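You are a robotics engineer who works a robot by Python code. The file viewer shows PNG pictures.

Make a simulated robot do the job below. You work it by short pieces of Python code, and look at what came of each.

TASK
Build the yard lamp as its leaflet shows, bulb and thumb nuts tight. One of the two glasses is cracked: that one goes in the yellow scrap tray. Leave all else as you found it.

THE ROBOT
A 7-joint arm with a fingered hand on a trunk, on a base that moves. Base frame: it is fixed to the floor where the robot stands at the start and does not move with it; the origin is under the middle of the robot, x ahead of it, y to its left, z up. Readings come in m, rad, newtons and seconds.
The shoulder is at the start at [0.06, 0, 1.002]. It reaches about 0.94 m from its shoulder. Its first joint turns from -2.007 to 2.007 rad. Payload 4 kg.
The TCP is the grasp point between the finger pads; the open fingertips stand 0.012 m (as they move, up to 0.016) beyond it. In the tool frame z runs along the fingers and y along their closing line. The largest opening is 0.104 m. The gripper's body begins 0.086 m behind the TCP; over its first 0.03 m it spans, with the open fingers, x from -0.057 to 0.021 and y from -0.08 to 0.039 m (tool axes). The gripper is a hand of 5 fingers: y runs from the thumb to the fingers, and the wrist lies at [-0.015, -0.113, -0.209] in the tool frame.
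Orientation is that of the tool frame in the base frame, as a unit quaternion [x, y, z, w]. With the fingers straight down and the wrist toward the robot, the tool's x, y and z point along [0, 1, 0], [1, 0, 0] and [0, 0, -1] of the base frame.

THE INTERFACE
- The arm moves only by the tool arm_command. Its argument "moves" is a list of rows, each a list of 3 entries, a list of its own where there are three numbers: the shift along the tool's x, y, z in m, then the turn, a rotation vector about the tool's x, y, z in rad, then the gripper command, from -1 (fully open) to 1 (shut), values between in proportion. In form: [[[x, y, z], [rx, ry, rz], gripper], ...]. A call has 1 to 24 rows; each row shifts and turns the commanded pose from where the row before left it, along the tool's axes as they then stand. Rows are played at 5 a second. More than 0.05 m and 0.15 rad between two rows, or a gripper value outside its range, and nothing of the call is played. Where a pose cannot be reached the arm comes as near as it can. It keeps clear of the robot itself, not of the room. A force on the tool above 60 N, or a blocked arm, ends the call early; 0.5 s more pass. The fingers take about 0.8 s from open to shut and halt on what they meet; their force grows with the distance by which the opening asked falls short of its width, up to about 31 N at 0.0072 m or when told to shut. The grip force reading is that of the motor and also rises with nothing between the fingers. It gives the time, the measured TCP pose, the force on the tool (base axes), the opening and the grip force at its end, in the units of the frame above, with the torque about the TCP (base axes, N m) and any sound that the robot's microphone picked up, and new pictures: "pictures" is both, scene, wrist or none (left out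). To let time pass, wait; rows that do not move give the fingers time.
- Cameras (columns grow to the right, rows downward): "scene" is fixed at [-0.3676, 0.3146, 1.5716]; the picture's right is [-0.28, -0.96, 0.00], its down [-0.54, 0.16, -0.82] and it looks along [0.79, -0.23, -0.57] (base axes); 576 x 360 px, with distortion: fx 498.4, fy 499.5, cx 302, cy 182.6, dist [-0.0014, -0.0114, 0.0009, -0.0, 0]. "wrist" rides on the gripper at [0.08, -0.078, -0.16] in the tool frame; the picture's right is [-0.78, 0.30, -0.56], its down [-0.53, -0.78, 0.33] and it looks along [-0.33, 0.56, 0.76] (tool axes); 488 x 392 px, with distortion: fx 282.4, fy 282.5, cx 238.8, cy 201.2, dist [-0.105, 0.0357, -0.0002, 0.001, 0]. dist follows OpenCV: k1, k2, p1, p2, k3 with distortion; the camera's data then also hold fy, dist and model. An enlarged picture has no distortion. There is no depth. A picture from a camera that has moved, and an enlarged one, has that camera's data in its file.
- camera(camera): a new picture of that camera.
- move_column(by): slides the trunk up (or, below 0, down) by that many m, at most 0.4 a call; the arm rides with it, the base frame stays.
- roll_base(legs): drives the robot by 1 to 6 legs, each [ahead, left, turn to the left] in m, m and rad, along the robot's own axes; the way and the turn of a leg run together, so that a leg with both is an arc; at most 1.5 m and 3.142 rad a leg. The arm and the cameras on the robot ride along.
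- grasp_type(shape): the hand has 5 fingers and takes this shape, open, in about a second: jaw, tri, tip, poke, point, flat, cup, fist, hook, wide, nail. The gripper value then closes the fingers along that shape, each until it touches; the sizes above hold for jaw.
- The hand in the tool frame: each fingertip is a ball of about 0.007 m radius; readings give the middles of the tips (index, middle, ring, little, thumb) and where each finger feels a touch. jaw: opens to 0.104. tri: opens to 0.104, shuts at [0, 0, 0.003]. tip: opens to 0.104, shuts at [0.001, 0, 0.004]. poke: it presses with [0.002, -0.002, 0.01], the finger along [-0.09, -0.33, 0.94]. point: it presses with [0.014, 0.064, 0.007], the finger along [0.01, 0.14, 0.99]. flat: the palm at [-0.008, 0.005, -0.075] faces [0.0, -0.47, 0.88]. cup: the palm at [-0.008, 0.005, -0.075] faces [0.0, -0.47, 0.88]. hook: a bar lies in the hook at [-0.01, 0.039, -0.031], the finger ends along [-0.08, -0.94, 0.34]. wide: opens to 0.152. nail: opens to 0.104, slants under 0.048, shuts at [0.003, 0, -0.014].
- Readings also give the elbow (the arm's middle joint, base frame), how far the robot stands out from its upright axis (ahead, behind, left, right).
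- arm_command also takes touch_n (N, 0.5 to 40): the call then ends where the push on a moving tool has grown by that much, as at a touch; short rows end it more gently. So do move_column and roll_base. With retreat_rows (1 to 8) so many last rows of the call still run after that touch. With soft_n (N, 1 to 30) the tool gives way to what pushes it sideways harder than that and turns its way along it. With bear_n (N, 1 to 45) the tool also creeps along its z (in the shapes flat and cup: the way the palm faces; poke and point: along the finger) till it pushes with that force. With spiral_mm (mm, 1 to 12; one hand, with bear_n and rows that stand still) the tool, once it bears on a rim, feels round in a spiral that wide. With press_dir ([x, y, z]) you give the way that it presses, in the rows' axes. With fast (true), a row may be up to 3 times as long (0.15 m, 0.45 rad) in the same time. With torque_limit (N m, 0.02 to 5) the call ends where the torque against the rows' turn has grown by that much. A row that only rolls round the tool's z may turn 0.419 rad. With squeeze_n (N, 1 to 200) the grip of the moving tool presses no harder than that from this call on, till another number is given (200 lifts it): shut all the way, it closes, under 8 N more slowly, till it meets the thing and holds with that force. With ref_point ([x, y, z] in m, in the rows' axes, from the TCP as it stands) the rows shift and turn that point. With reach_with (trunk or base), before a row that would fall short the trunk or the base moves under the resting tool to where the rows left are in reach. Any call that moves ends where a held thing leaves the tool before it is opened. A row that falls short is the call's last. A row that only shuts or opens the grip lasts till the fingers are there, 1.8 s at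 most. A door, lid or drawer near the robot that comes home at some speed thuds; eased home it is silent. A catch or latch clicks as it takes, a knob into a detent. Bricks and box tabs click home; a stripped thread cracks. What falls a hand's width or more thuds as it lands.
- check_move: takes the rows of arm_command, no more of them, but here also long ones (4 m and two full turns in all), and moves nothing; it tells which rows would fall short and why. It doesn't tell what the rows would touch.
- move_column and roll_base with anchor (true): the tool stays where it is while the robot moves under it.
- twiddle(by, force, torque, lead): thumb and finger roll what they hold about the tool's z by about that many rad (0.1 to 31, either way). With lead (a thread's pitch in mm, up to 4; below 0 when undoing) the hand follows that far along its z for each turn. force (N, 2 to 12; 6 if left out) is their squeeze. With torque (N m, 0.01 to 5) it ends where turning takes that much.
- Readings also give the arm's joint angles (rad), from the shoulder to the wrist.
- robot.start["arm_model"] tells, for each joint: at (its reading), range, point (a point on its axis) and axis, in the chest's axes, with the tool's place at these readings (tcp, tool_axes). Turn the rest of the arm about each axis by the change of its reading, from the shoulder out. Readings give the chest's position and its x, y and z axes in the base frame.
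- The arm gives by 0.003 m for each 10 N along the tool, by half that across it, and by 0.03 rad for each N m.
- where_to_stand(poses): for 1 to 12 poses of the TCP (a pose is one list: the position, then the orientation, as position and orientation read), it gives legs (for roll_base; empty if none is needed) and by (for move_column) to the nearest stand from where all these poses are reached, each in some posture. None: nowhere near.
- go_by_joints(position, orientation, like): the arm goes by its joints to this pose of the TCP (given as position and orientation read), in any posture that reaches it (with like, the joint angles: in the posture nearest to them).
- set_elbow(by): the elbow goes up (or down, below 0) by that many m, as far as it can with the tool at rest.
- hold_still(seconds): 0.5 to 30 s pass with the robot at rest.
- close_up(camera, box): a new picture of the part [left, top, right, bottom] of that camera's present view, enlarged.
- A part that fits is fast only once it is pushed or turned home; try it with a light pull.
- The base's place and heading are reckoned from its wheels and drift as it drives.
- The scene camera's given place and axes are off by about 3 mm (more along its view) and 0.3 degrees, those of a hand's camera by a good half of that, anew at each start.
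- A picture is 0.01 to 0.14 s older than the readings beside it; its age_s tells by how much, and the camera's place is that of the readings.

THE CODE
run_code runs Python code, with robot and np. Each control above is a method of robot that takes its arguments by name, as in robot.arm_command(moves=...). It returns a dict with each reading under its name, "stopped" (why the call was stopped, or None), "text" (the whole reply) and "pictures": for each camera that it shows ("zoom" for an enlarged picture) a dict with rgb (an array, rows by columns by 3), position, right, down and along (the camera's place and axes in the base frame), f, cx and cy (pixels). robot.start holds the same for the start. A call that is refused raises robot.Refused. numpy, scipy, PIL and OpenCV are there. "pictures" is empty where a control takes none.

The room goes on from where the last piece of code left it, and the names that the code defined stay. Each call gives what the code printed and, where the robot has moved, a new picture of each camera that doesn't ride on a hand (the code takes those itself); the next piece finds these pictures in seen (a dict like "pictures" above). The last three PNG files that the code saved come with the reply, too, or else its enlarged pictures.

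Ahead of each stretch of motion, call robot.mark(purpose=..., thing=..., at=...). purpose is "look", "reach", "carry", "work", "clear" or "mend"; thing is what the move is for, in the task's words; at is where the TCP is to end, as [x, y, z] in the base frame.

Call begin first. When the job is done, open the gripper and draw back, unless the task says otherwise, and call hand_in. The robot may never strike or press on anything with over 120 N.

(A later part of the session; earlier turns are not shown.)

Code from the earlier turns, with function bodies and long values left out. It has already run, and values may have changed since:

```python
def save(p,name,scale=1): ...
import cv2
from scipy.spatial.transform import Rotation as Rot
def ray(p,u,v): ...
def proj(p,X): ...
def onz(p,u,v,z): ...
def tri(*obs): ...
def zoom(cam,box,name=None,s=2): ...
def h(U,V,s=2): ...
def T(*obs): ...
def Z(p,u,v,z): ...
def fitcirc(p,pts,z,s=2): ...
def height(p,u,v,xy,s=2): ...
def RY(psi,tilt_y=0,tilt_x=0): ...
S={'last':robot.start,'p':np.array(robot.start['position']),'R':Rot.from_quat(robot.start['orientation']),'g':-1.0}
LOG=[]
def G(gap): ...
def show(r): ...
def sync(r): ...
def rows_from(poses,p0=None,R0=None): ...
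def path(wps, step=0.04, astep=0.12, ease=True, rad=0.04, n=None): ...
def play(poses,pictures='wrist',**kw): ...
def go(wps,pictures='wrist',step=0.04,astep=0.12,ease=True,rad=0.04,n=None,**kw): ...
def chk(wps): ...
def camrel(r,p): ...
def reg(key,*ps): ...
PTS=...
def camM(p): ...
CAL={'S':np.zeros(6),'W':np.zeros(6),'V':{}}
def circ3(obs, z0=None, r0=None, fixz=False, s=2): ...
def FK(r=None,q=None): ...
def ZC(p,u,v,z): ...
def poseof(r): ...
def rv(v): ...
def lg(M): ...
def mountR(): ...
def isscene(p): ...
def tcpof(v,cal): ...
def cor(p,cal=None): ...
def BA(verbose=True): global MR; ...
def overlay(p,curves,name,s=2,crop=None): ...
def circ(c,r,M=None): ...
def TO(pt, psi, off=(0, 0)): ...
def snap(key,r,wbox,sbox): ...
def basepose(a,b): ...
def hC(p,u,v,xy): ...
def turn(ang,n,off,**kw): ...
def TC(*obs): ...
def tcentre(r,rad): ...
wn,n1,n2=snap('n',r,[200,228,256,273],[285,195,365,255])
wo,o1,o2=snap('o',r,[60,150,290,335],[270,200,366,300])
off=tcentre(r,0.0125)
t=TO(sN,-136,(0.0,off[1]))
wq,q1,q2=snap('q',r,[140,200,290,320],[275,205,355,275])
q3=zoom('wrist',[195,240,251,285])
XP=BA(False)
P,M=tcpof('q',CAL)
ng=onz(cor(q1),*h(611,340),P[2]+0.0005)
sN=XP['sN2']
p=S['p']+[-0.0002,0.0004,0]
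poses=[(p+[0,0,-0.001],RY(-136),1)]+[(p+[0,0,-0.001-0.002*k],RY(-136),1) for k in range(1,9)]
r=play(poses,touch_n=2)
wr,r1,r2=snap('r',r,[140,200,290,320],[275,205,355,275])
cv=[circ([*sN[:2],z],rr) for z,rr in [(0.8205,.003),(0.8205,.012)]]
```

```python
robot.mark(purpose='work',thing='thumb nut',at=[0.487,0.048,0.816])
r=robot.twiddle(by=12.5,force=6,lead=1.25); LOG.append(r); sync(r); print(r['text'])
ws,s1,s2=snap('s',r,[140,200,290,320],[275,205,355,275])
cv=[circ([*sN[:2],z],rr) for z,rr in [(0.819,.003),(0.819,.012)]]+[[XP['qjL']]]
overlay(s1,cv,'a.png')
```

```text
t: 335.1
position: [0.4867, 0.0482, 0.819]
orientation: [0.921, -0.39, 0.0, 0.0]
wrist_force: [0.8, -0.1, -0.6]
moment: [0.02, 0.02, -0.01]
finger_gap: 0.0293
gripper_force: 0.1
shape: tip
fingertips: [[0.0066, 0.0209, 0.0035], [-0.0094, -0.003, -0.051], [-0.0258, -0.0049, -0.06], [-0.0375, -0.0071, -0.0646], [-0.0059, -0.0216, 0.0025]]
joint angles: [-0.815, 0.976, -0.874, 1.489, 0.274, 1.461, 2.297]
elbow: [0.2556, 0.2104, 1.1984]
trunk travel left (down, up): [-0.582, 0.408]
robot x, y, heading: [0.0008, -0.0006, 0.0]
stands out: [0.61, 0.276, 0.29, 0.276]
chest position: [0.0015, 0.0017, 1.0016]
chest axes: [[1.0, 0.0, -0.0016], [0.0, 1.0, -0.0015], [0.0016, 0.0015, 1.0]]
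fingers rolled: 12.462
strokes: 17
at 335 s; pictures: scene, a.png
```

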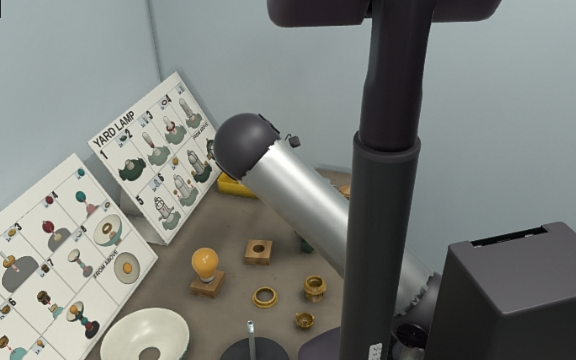

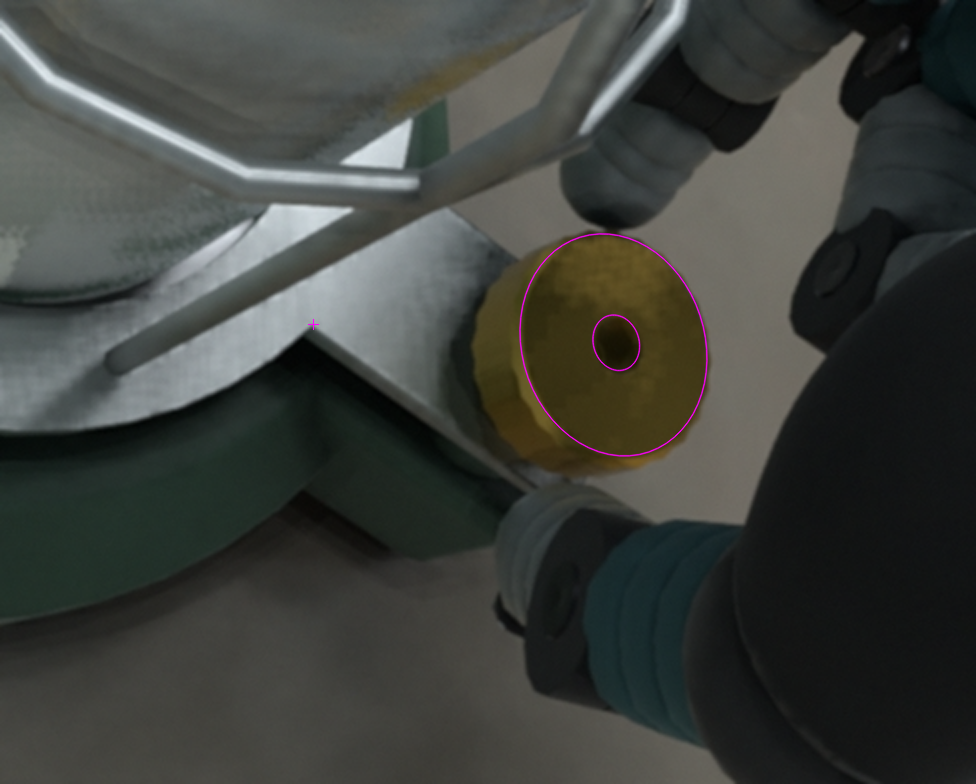

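```python
r=robot.twiddle(by=18,force=9,lead=1.25); LOG.append(r); sync(r); print(r['text'])
wt,t1,t2=snap('t',r,[140,200,290,320],[275,205,355,275])
cv=[circ([*sN[:2],z],rr) for z,rr in [(0.8162,.003),(0.8162,.012)]]+[[XP['qjL']]]
overlay(t1,cv,'a.png')
```

```text
t: 398.0
position: [0.4829, 0.0549, 0.8168]
orientation: [0.974, -0.228, -0.001, 0.001]
wrist_force: [-6.7, -1.8, -0.3]
mean force: [-5.02, 0.58, -0.07]
moment: [0.02, 0.04, -0.01]
finger_gap: 0.0024
gripper_force: 8.8
shape: tip
fingertips: [[0.0065, -0.0013, 0.0033], [-0.0084, -0.0023, -0.0595], [-0.0252, -0.0037, -0.0656], [-0.0373, -0.006, -0.0714], [-0.002, -0.0074, 0.001]]
touch: [[0.0067, -0.0051, 0.0033], -, -, -, -]
joint angles: [-0.906, 0.911, -0.841, 1.602, 0.126, 1.265, 2.131]
elbow: [0.2309, 0.2151, 1.2176]
trunk travel left (down, up): [-0.582, 0.408]
robot x, y, heading: [0.0007, -0.0006, 0.0]
stands out: [0.573, 0.276, 0.294, 0.276]
chest position: [-0.0008, 0.0014, 1.0023]
chest axes: [[1.0, -0.0001, -0.0007], [0.0001, 1.0, -0.0014], [0.0007, 0.0014, 1.0]]
fingers rolled: 14.312
strokes: 19
stopped: the grip shut on nothing
at 398 s; pictures: scene, a.png
```

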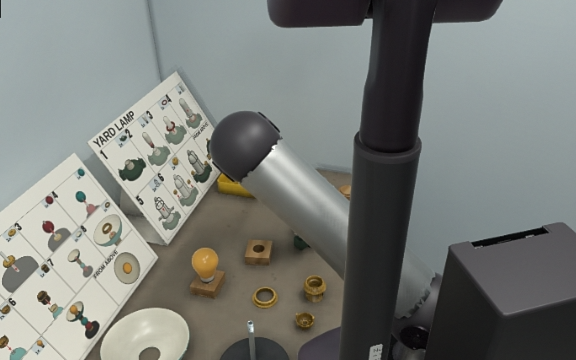

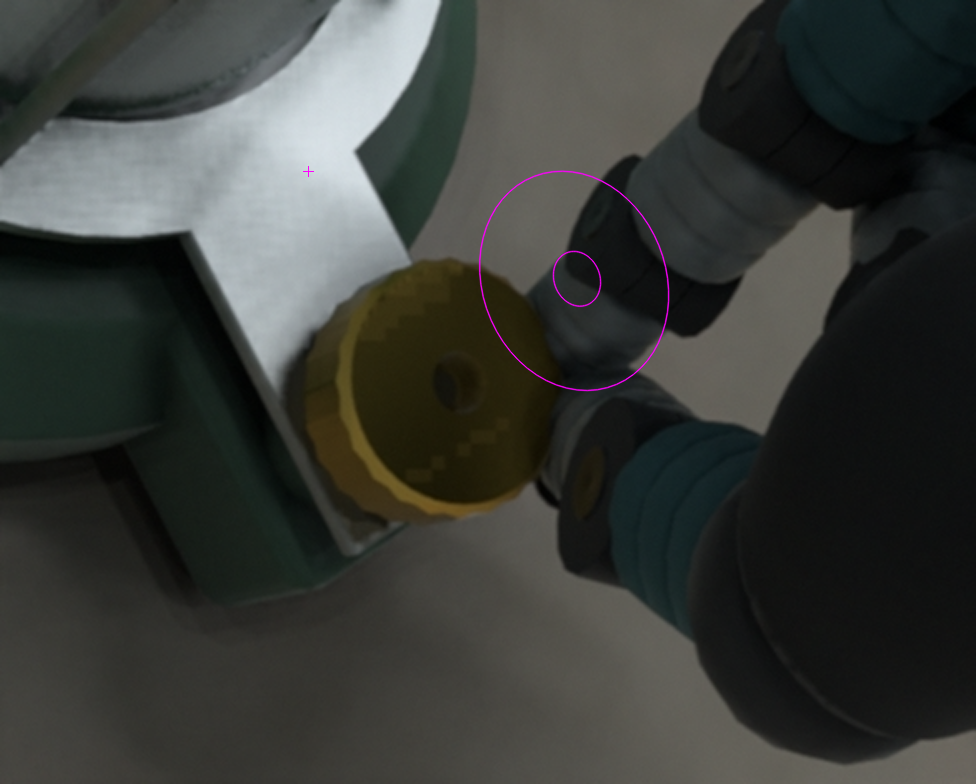

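```python
save(wt,'a.png',2)
def ZW(p,u,v,z): return onz(cor(p),*h(u,v),z)
jl=ZW(t1,190,232,.8036); jr=ZW(t1,355,152,.8036); cl=ZW(t1,350,553,.803); nh=ZW(t1,458,382,.8158)
print(jl,jr,cl,nh); d=jl-cl; print(np.degrees(np.arctan2(d[1],d[0])))
t3=zoom('scene',[230,200,360,320],'b.png')
```

```text
[0.5253 0.0422 0.8036] [0.5065 0.0319 0.8036] [0.5078 0.0744 0.803 ] [0.5015 0.0592 0.8158]
-61.5625474038222
at 398 s; pictures: a.png, b.png
```

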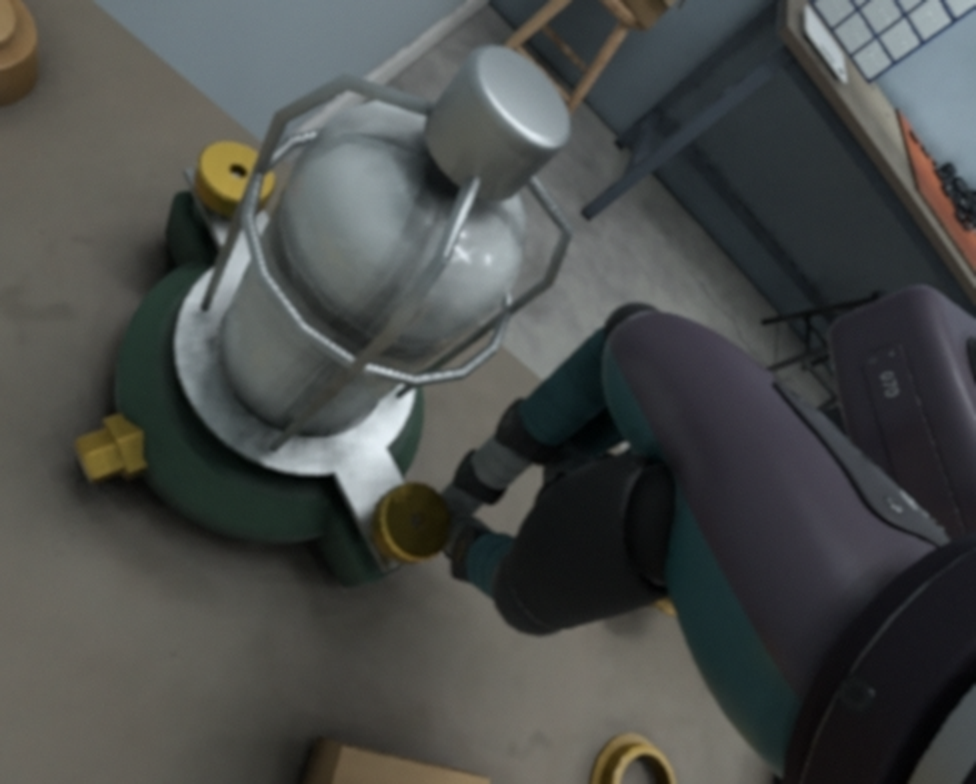

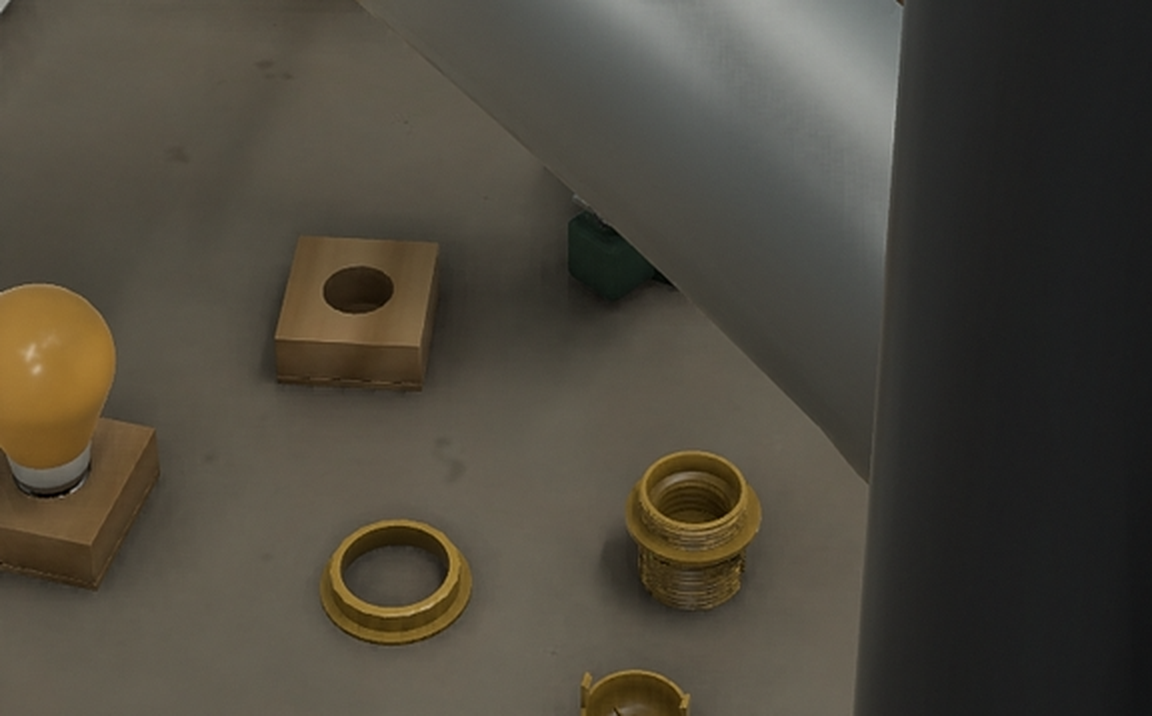

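```python
robot.mark(purpose='mend',thing='thumb nut',at=[0.5015,0.059,0.8165])
S['g']=1.0; p=S['p'].copy(); R0=S['R']
r=play([(p+[-0.004,0.001,0.0005],R0,1),(p+[-0.009,0.002,0.001],R0,1),(p+[-0.012,0.003,0.002],R0,1)],pictures=None)
r=robot.grasp_type(shape='tri'); S['g']=-1; show(r)
wu,u1,u2=snap('u',r,[100,190,290,330],[275,205,355,275]); save(u1,'a.png',2); save(wu,'b.png',2)
```

```text
t 399.0 stop stopped in row 3: the held thing left the tool; the commanded pose is now the measured one pos [0.4779, 0.0587, 0.817] psi -116.2 z [ 0.001 -0.002 -1.   ] F [-0.1, 0.2, -0.5] M [0.0, 0.0, -0.01] gap 0.0 gf 6.2
   cmd-meas [0. 0. 0.] [0. 0. 0.]
t 399.9 stop None pos [0.4778, 0.0587, 0.817] psi -116.2 z [ 0.001 -0.002 -1.   ] F [1.9, -1.5, -0.3] M [0.0, 0.01, 0.02] gap 0.0934 gf 0.0
at 400 s; pictures: scene, a.png, b.png
```

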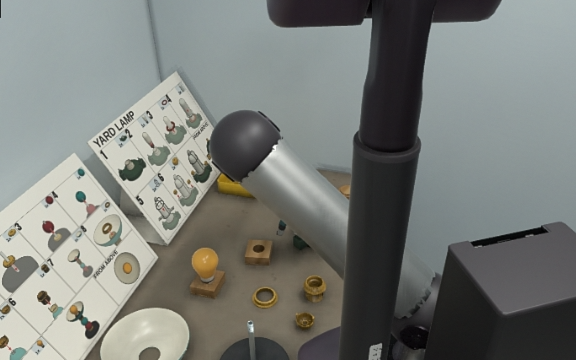

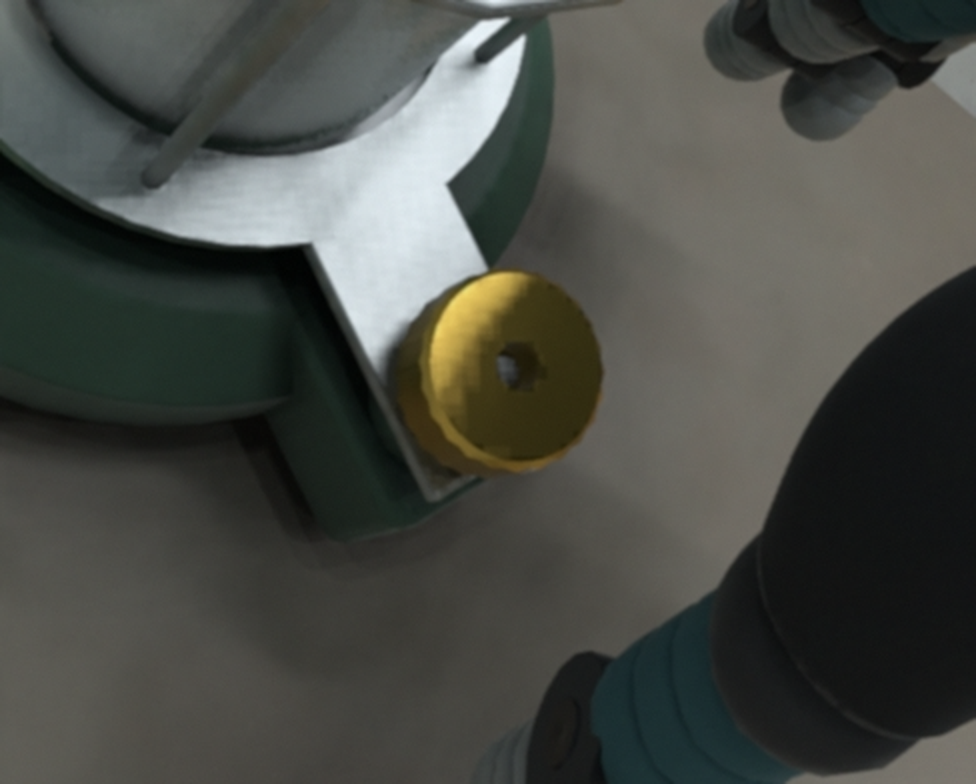

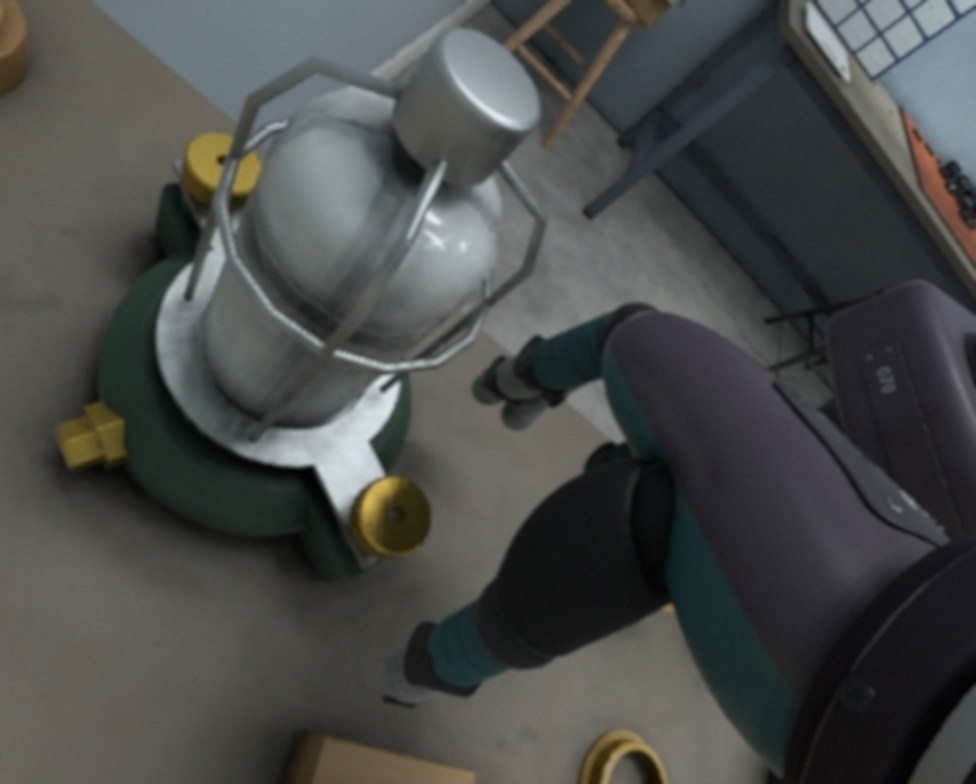

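```python
jl=ZW(u1,310,244,.8036); cl=ZW(u1,432,502,.803); nh=ZW(u1,521,366,.8158); d=jl-cl; yaw=np.degrees(np.arctan2(d[1],d[0])); print(jl,cl,nh,yaw)
P,M=tcpof('u',CAL); S['p']=P; S['R']=Rot.from_matrix(M)
t=TO(nh,-143,(0,-0.001))
r=go([([*t,0.8168],RY(-143),G(0.042))],step=0.008,astep=0.09); print(r['fingertips'],r.get('touch'),r['joint angles'])
wv,v1,v2=snap('v',r,[160,200,290,310],[275,205,355,275]); save(v1,'a.png',2)
```

```text
[0.5271 0.0432 0.8036] [0.5101 0.076  0.803 ] [0.5032 0.0607 0.8158] -62.656543899760145
t 402.4 stop None pos [0.5009, 0.0601, 0.8186] psi -143.0 z [ 0.001  0.002 -1.   ] F [0.7, 1.0, 0.1] M [0.02, 0.0, -0.01] gap 0.0407 gf 0.2
   cmd-meas [ 0.0015 -0.     -0.0018] [-0.002  0.001 -0.   ]
[[0.0091, 0.0262, 0.0037], [-0.0092, 0.0263, 0.0034], [-0.0246, -0.0079, -0.056], [-0.0368, -0.009, -0.062], [-0.0004, -0.0277, 0.0025]] None [-0.754, 1.014, -0.841, 1.379, 0.325, 1.557, 2.402]
at 402 s; pictures: scene, a.png
```

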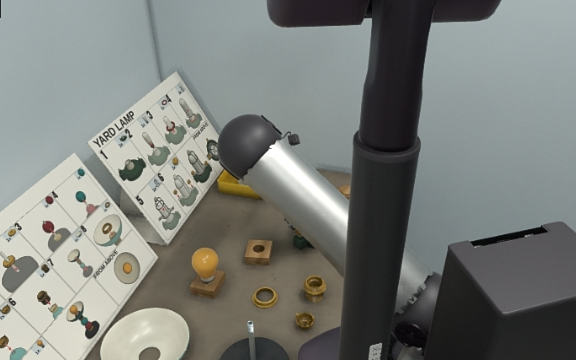

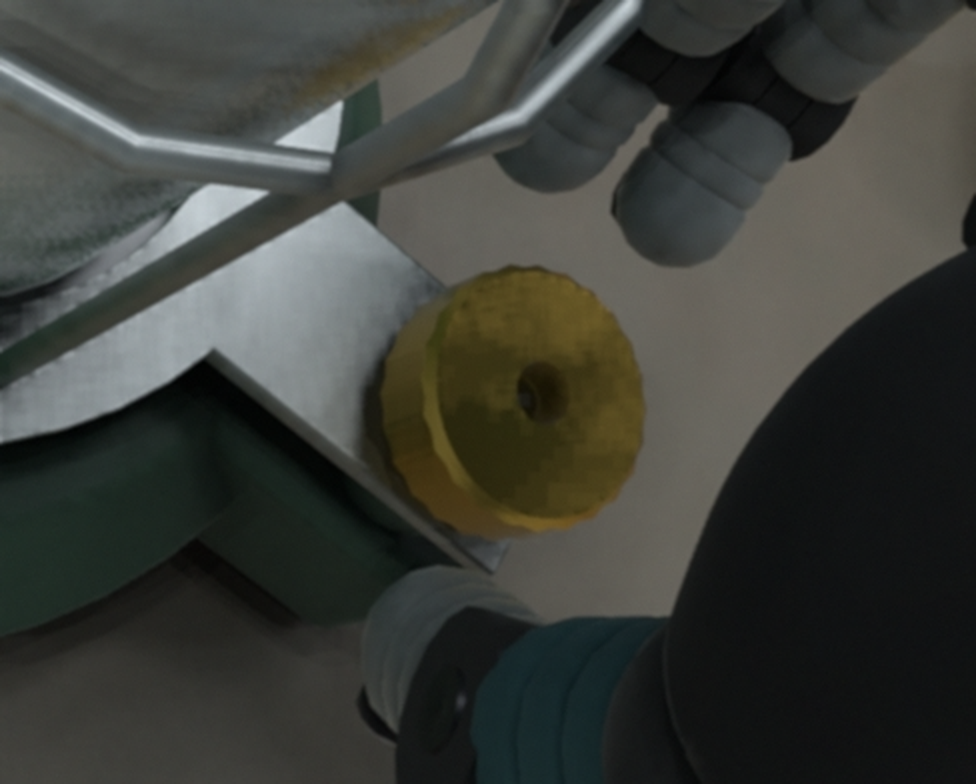

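```python
p=S['p']+[0,0,-0.0018]
r=play([(p,S['R'],G(0.036)),(p,S['R'],1.0)],squeeze_n=18,pictures=None); print(r['fingertips'],r.get('touch'))
ww,w1,w2=snap('w',r,[160,200,290,310],[275,205,355,275]); save(w1,'a.png',2)
```

```text
t 404.2 stop None pos [0.5012, 0.0606, 0.8145] psi -143.2 z [-0.001  0.003 -1.   ] F [-0.5, -0.8, 0.5] M [0.02, 0.02, -0.02] gap 0.0159 gf 17.0
   cmd-meas [ 0.0012 -0.0005  0.0005] [-0.003 -0.001  0.004]
[[0.0082, 0.0129, 0.0042], [-0.0092, 0.0123, 0.004], [-0.0251, -0.0068, -0.0586], [-0.0357, -0.0081, -0.0656], [-0.0004, -0.0206, 0.0037]] [[0.0082, 0.0102, 0.0041], [-0.0073, 0.0079, 0.0034], None, None, [0.0, -0.0155, 0.0032]]
at 404 s; pictures: scene, a.png
```

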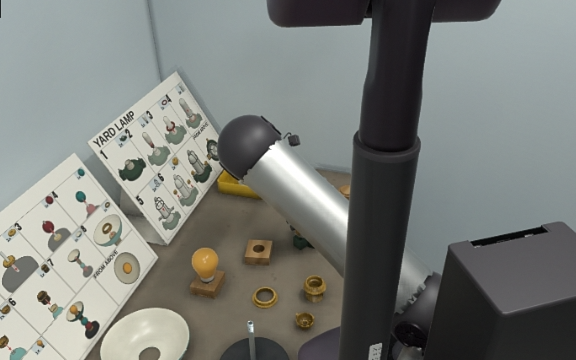

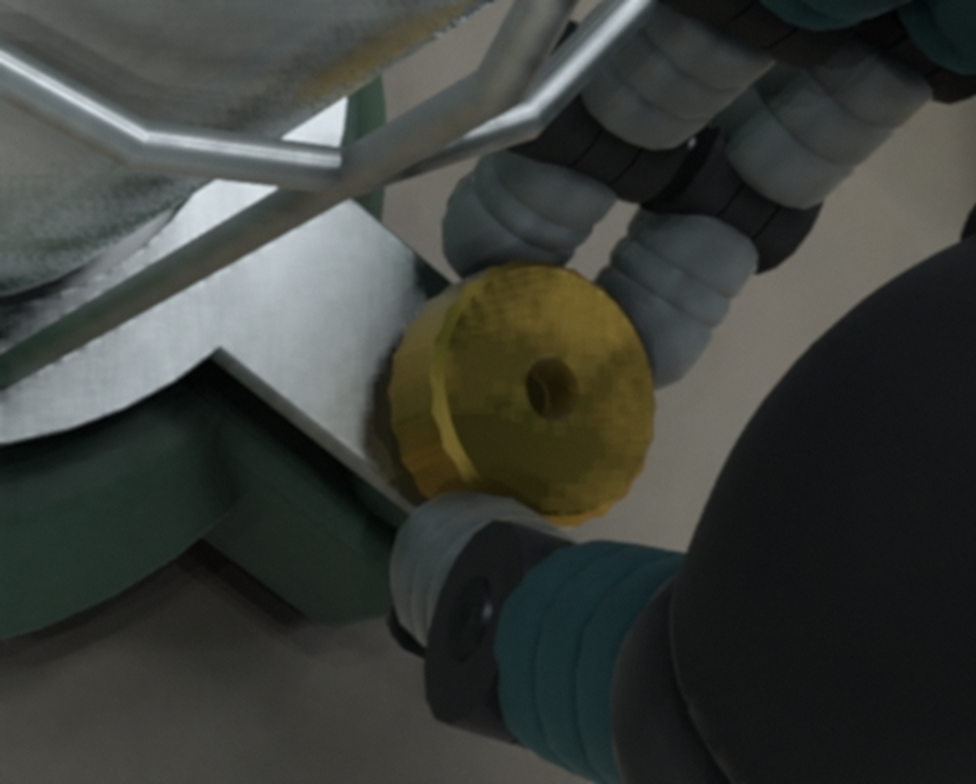

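```python
robot.mark(purpose='mend',thing='yard lamp',at=[0.478,0.044,0.815])
p0=S['p'].copy(); R0=S['R']; offv=np.array([0,-0.002,0]); c0=p0+R0.apply(offv)
piv=c0+0.101*np.array([np.cos(np.radians(-62.3)),np.sin(np.radians(-62.3)),0])
v=np.r_[0.4,0.75,np.ones(9),0.75,0.4]; fr=np.cumsum(v)/v.sum(); poses=[]
for f in fr:
    c=piv+Rot.from_rotvec([0,0,np.radians(17.5*f)]).apply(c0-piv); R=Rot.from_rotvec([0,0,np.radians(15*f)])*R0
    poses.append((c-R.apply(offv),R,1))
r=play(poses,touch_n=14); print(r['fingertips'],r.get('touch'))
wx,x1,x2=snap('x',r,[160,200,290,310],[275,205,355,275]); save(x1,'a.png',2); save(wx,'b.png',2)
```

```text
t 407.2 stop None pos [0.4791, 0.0446, 0.8147] psi -127.9 z [ 0.006  0.006 -1.   ] F [3.3, 6.5, 0.6] M [-0.05, -0.03, 0.07] gap 0.0142 gf 17.7
   cmd-meas [-0.001  -0.0032  0.0003] [-0.006  0.006 -0.001]
[[0.0093, 0.0121, 0.0039], [-0.0092, 0.0072, 0.0024], [-0.0246, -0.0038, -0.0652], [-0.0371, -0.0047, -0.0706], [-0.0011, -0.0211, 0.0033]] [[0.0092, 0.008, 0.0036], [-0.0049, 0.0058, 0.0017], None, None, [0.001, -0.0172, 0.0037]]
at 407 s; pictures: scene, a.png, b.png
```

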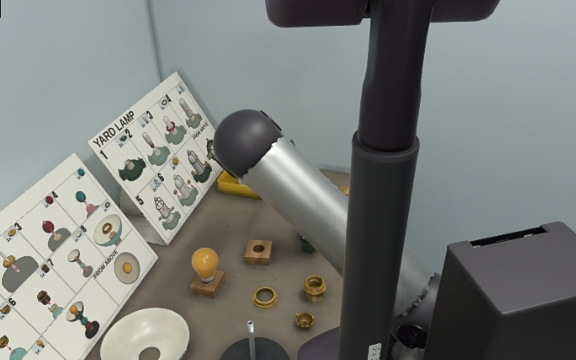

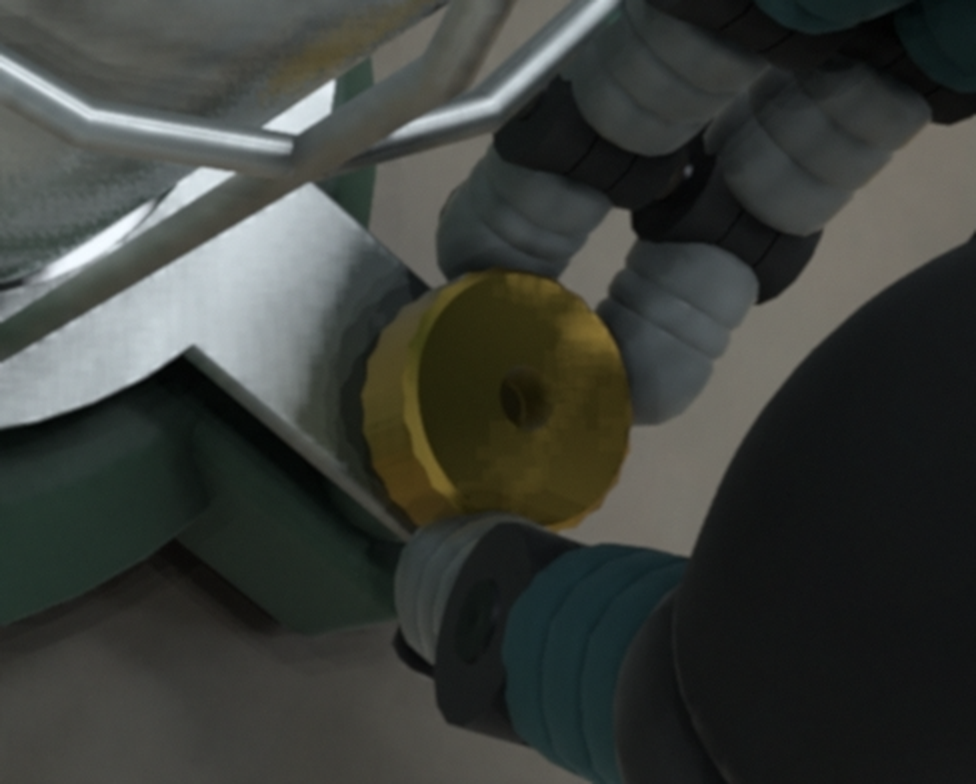

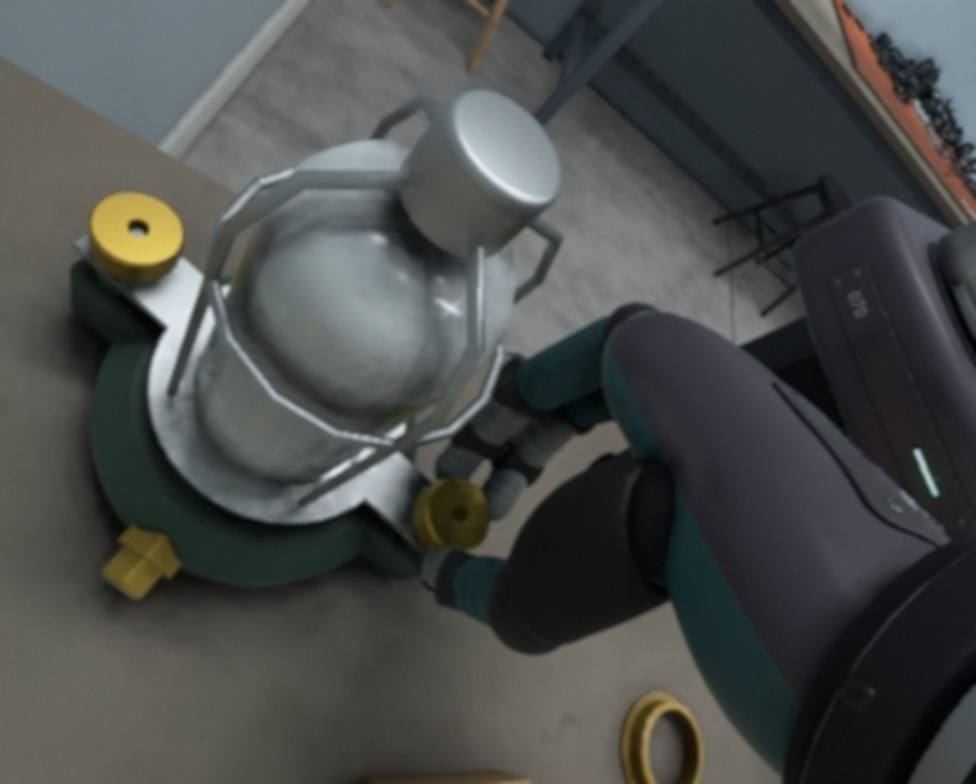

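```python
P,M=tcpof('x',CAL); nh=ZW(x1,526,398,P[2]+0.001); jl=ZW(x1,192,346,P[2]-0.0112); fr_=ZW(wx,138,227,P[2]-0.0005); d=fr_-nh
print(P,nh,fr_,np.degrees(np.arctan2(d[1],d[0])),(nh+fr_)/2,np.linalg.norm(d))
bias=np.array([-0.0012,0.0005,-0.0005])*0
t=TO(nh,-128,(0,-0.0015)); z=S['p'][2]+0.0005
robot.mark(purpose='reach',thing='thumb nut',at=[float(t[0]),float(t[1]),float(z)])
mid=(S['p']+np.r_[t,z])/2
r=play([(mid,RY(-128),G(0.036)),(np.r_[t,z],RY(-128),G(0.036)),(np.r_[t,z],RY(-128),G(0.036))]); print(r['fingertips'],r.get('touch'))
wy,y1,y2=snap('y',r,[160,200,290,310],[275,205,355,275]); save(y1,'a.png',2)
```

```text
[0.4796 0.0447 0.8144] [0.4836 0.0461 0.8154] [ 0.5717 -0.0552  0.8139] -48.989342668825756 [ 0.5277 -0.0046  0.8146] 0.13424293101274457
t 408.4 stop None pos [0.4827, 0.0434, 0.8159] psi -128.2 z [ 0.003  0.001 -1.   ] F [0.3, -0.5, -0.4] M [0.01, -0.01, 0.0] gap 0.0377 gf 0.1
   cmd-meas [-0.      0.0015 -0.0004] [-0.001  0.003  0.003]
[[0.0088, 0.0252, 0.0038], [-0.0078, 0.0254, 0.0035], [-0.025, -0.0073, -0.0576], [-0.0362, -0.0086, -0.0644], [-0.0008, -0.0268, 0.0024]] None
at 408 s; pictures: scene, a.png
```

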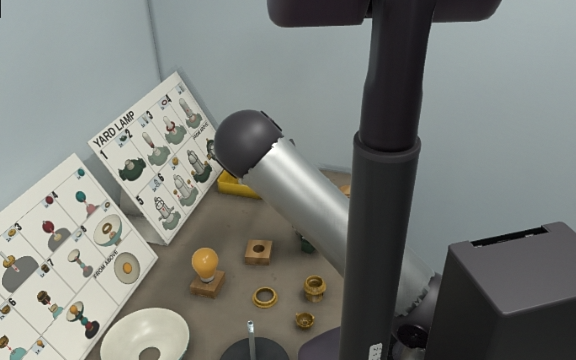

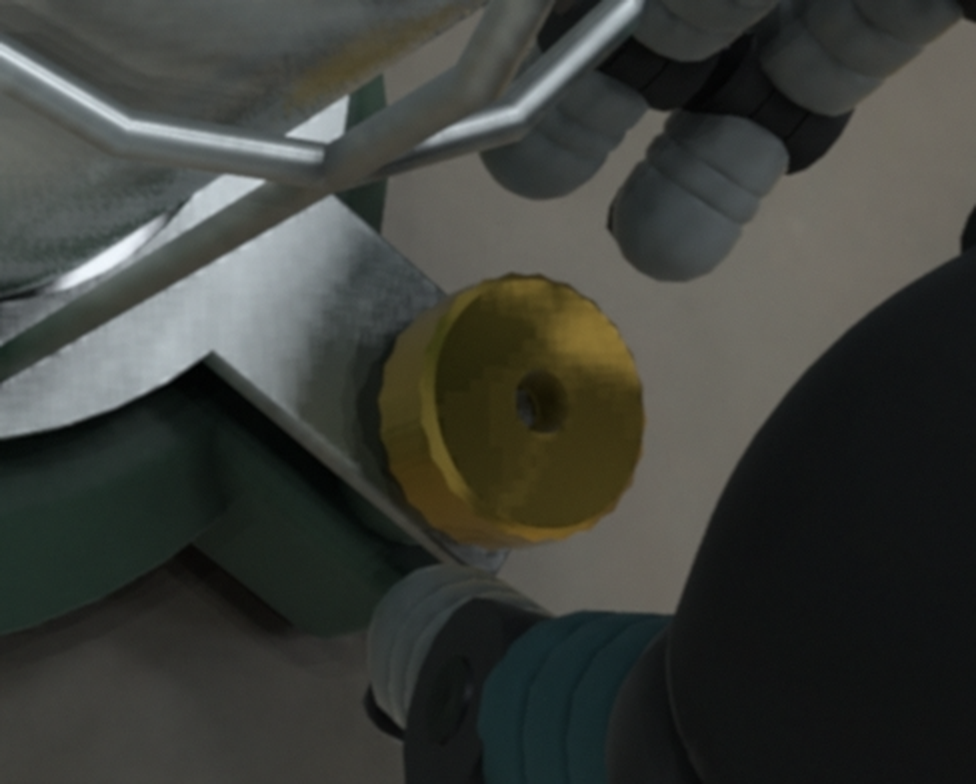

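```python
robot.mark(purpose='work',thing='thumb nut',at=[0.4835,0.045,0.815])
p=S['p']+S['R'].apply([0,-0.001,0.0006])
r=play([(p,S['R'],G(0.034)),(p,S['R'],1.0)],squeeze_n=23,pictures=None); print(r['fingertips'],r.get('touch'))
y3=zoom('wrist',[200,228,256,273],'a.png')
if np.linalg.norm(r['wrist_force'][:2])<4 and r['finger_gap']>0.012:
    r=turn(0.34,17,[0,-0.0018,0],torque_limit=0.25); print(r['fingertips'],r.get('touch'))
wz,z1_,z2_=snap('z',r,[200,228,256,273],[275,205,355,275]); save(z1_,'b.png',2); save(wz,'c.png',2)
```

```text
t 410.7 stop None pos [0.4835, 0.0455, 0.8149] psi -128.1 z [ 0.002 -0.001 -1.   ] F [-1.9, -0.4, 0.9] M [-0.01, 0.01, -0.06] gap 0.0166 gf 18.7
   cmd-meas [-0.0002  0.0002 -0.    ] [0.001 0.002 0.001]
[[0.0087, 0.0146, 0.0046], [-0.0097, 0.0118, 0.0028], [-0.0252, -0.0072, -0.0617], [-0.0362, -0.0077, -0.0682], [-0.0007, -0.0193, 0.0031]] [[0.0075, 0.0105, 0.0037], [-0.0063, 0.0095, 0.0032], None, None, [0.0008, -0.014, 0.0024]]
t 416.3 stop None pos [0.4822, 0.0477, 0.8152] psi -146.6 z [-0.002  0.001 -1.   ] F [-1.2, 3.4, 0.4] M [0.01, 0.03, 0.17] gap 0.0149 gf 22.7
   cmd-meas [ 0.0007 -0.0016 -0.0003] [-0.001 -0.002 -0.015]
[[0.0092, 0.0131, 0.004], [-0.0082, 0.012, 0.0035], [-0.0253, -0.0039, -0.0664], [-0.0365, -0.0057, -0.0704], [0.0007, -0.0194, 0.0032]] [[0.0074, 0.0094, 0.0041], [-0.0047, 0.0077, 0.0039], None, None, [0.0008, -0.0149, 0.0022]]
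at 416 s; pictures: scene, a.png, b.png, c.png
```

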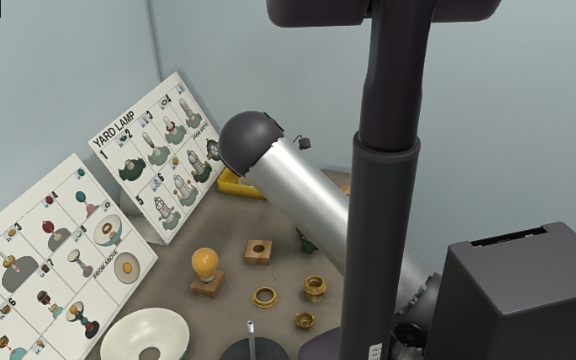

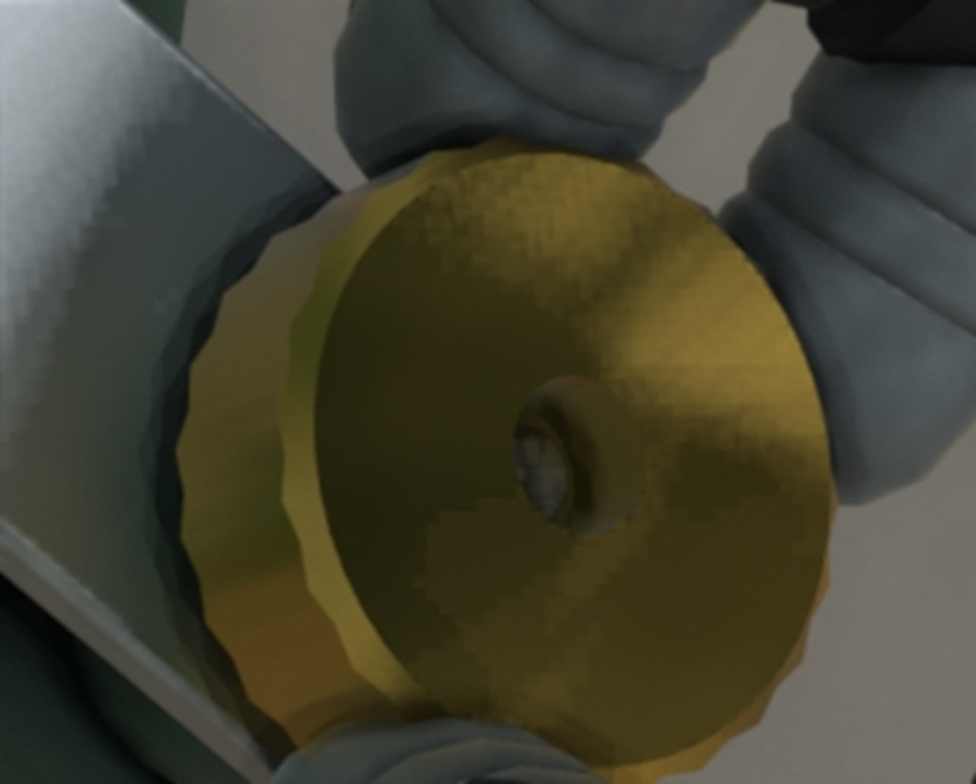

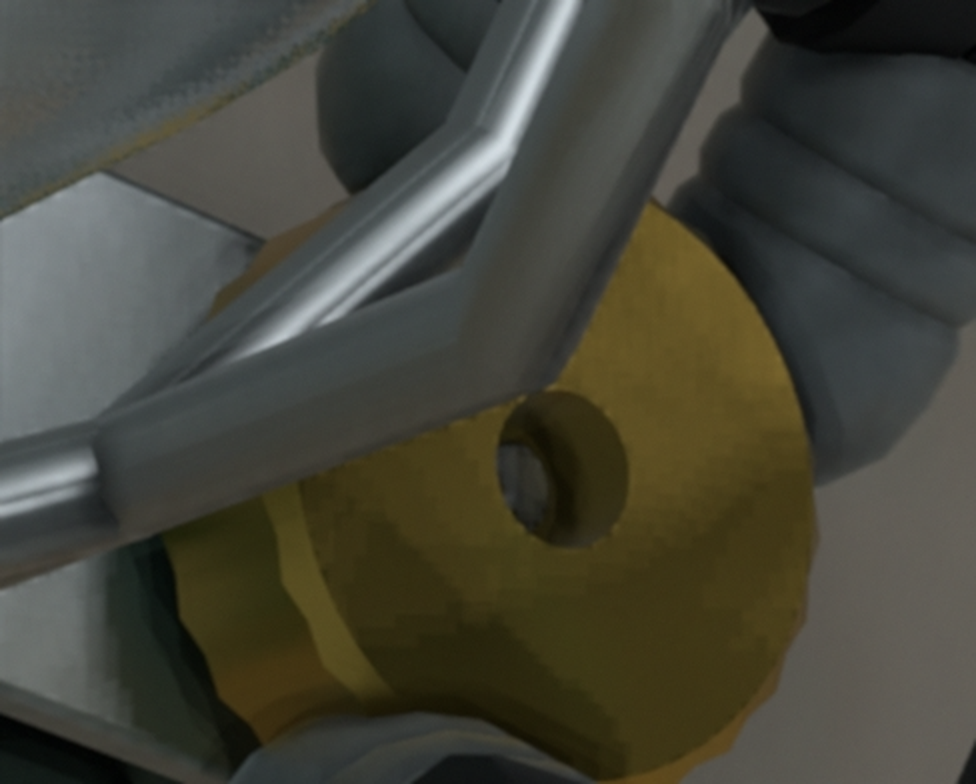

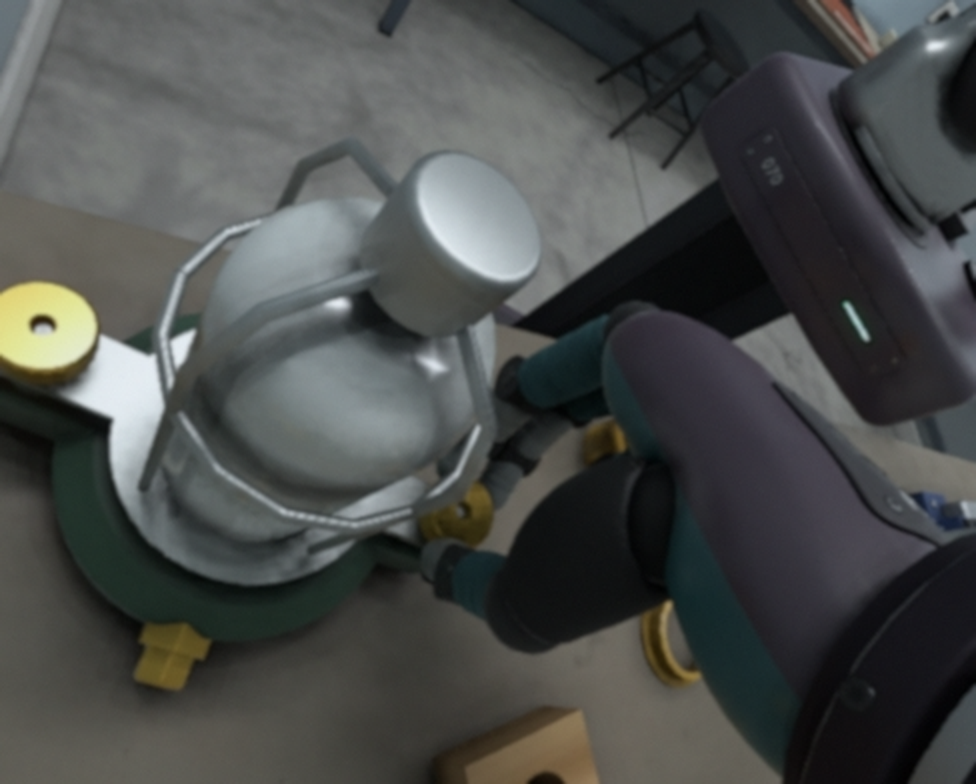

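```python
P,M=tcpof('z',CAL); fr_=ZW(wz,42,324,P[2]-0.0005); nh=ZW(z1_,563,469,P[2]+0.001); d=fr_-nh; print('yaw',np.degrees(np.arctan2(d[1],d[0])),(nh+fr_)/2)
rr=robot.camera(camera='wrist'); print(rr.keys())
def unwrap(p,c,z,r0=0.0122,r1=0.0138):
    a=np.radians(np.arange(0,360,0.25)); rad=np.linspace(r0,r1,40); A,Rr=np.meshgrid(a,rad)
    X=np.stack([c[0]+Rr*np.cos(A),c[1]+Rr*np.sin(A),np.full_like(A,z)],-1).reshape(-1,3); uv=proj(cor(p),X).reshape(40,-1,2).astype(np.float32)
    return cv2.remap(np.asarray(p['rgb']).astype(np.uint8),uv[...,0],uv[...,1],cv2.INTER_LINEAR)
S['p']=S['p']+np.array([-0.0003,0.0008,0])
r=turn(0.09,5,[0.0005,-0.002,0],torque_limit=0.12,squeeze_n=27); print(r['fingertips'],r.get('touch'))
wA2,za,zb_=snap('z2',r,[200,228,256,273],[275,205,355,275]); save(z1_,'a.png',2); save(za,'b.png',2)
```

```text
yaw -49.30719402333836 [ 0.5282 -0.0035  0.8159]
dict_keys(['stopped', 'text', 'taken', 'pictures'])
t 417.8 stop None pos [0.4815, 0.0481, 0.8155] psi -152.3 z [-0.004  0.    -1.   ] F [-1.9, 4.7, -0.5] M [-0.01, 0.0, 0.1] gap 0.0154 gf 27.2
   cmd-meas [ 0.0011 -0.001  -0.0006] [-0.    -0.004 -0.007]
[[0.003, 0.0149, 0.0051], [-0.0103, 0.0092, 0.0028], [-0.0253, -0.0039, -0.0664], [-0.0365, -0.0057, -0.0704], [0.003, -0.0193, 0.0014]] [[0.004, 0.011, 0.0038], [-0.0078, 0.0061, 0.0026], None, None, [0.0027, -0.0155, 0.0014]]
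at 418 s; pictures: scene, a.png, b.png
```

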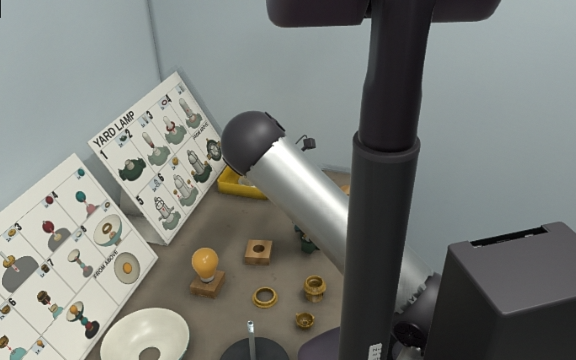

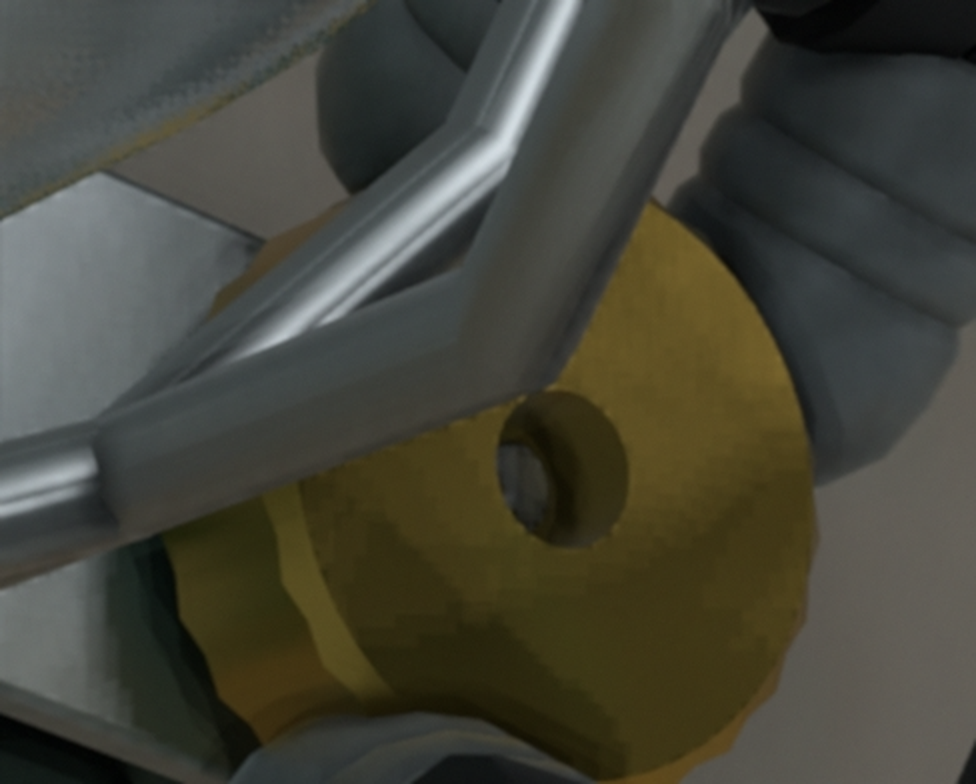

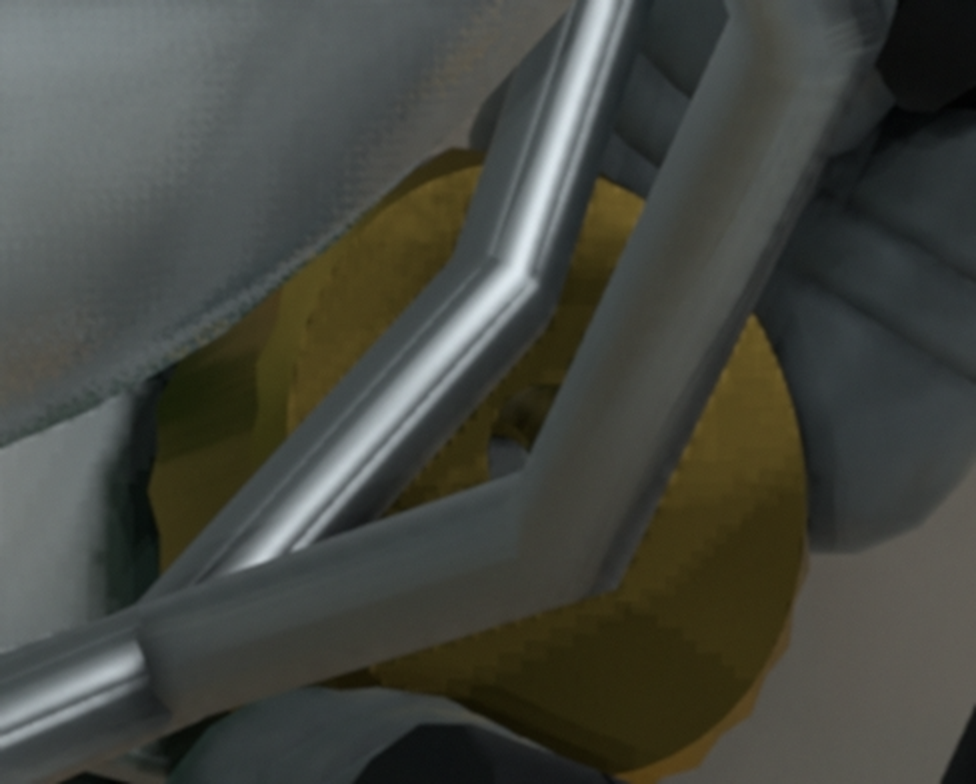

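```python
P,M=tcpof('z2',CAL); nh2=ZW(za,554,461,P[2]+0.001); print(nh,nh2)
NN=(nh+nh2)/2; t=TO(NN,-128,(-0.0005,-0.0012)); z=0.8148
robot.mark(purpose='reach',thing='thumb nut',at=[float(t[0]),float(t[1]),z])
r=play([(S['p'],S['R'],G(0.038))],pictures=None)
r=go([([*t,z],RY(-128),G(0.036))],astep=0.12); print(r['fingertips'],r.get('touch'))
wB2,y1,y2=snap('z3',r,[160,200,290,310],[275,205,355,275]); save(y1,'a.png',2)
y4=zoom('wrist',[200,228,256,273],'b.png'); reg('z3',y4)
```

```text
[0.4847 0.0472 0.8166] [0.4844 0.0471 0.8162]
t 421.6 stop None pos [0.4831, 0.0487, 0.8154] psi -152.7 z [ 0.002 -0.001 -1.   ] F [-0.4, 0.4, 0.2] M [0.0, -0.01, 0.0] gap 0.0403 gf 0.0
   cmd-meas [-0.0005 -0.0016 -0.0005] [0.001 0.002 0.001]
t 423.3 stop None pos [0.4848, 0.045, 0.8147] psi -127.9 z [-0.003  0.003 -1.   ] F [-0.5, -0.1, -0.3] M [-0.01, -0.01, -0.01] gap 0.0376 gf 0.0
   cmd-meas [-0.0006  0.0009  0.0001] [-0.003 -0.003 -0.001]
[[0.0091, 0.0253, 0.0045], [-0.0093, 0.0251, 0.0039], [-0.0253, -0.007, -0.0554], [-0.0362, -0.0074, -0.0609], [-0.0004, -0.026, 0.003]] None
at 423 s; pictures: scene, a.png, b.png
```

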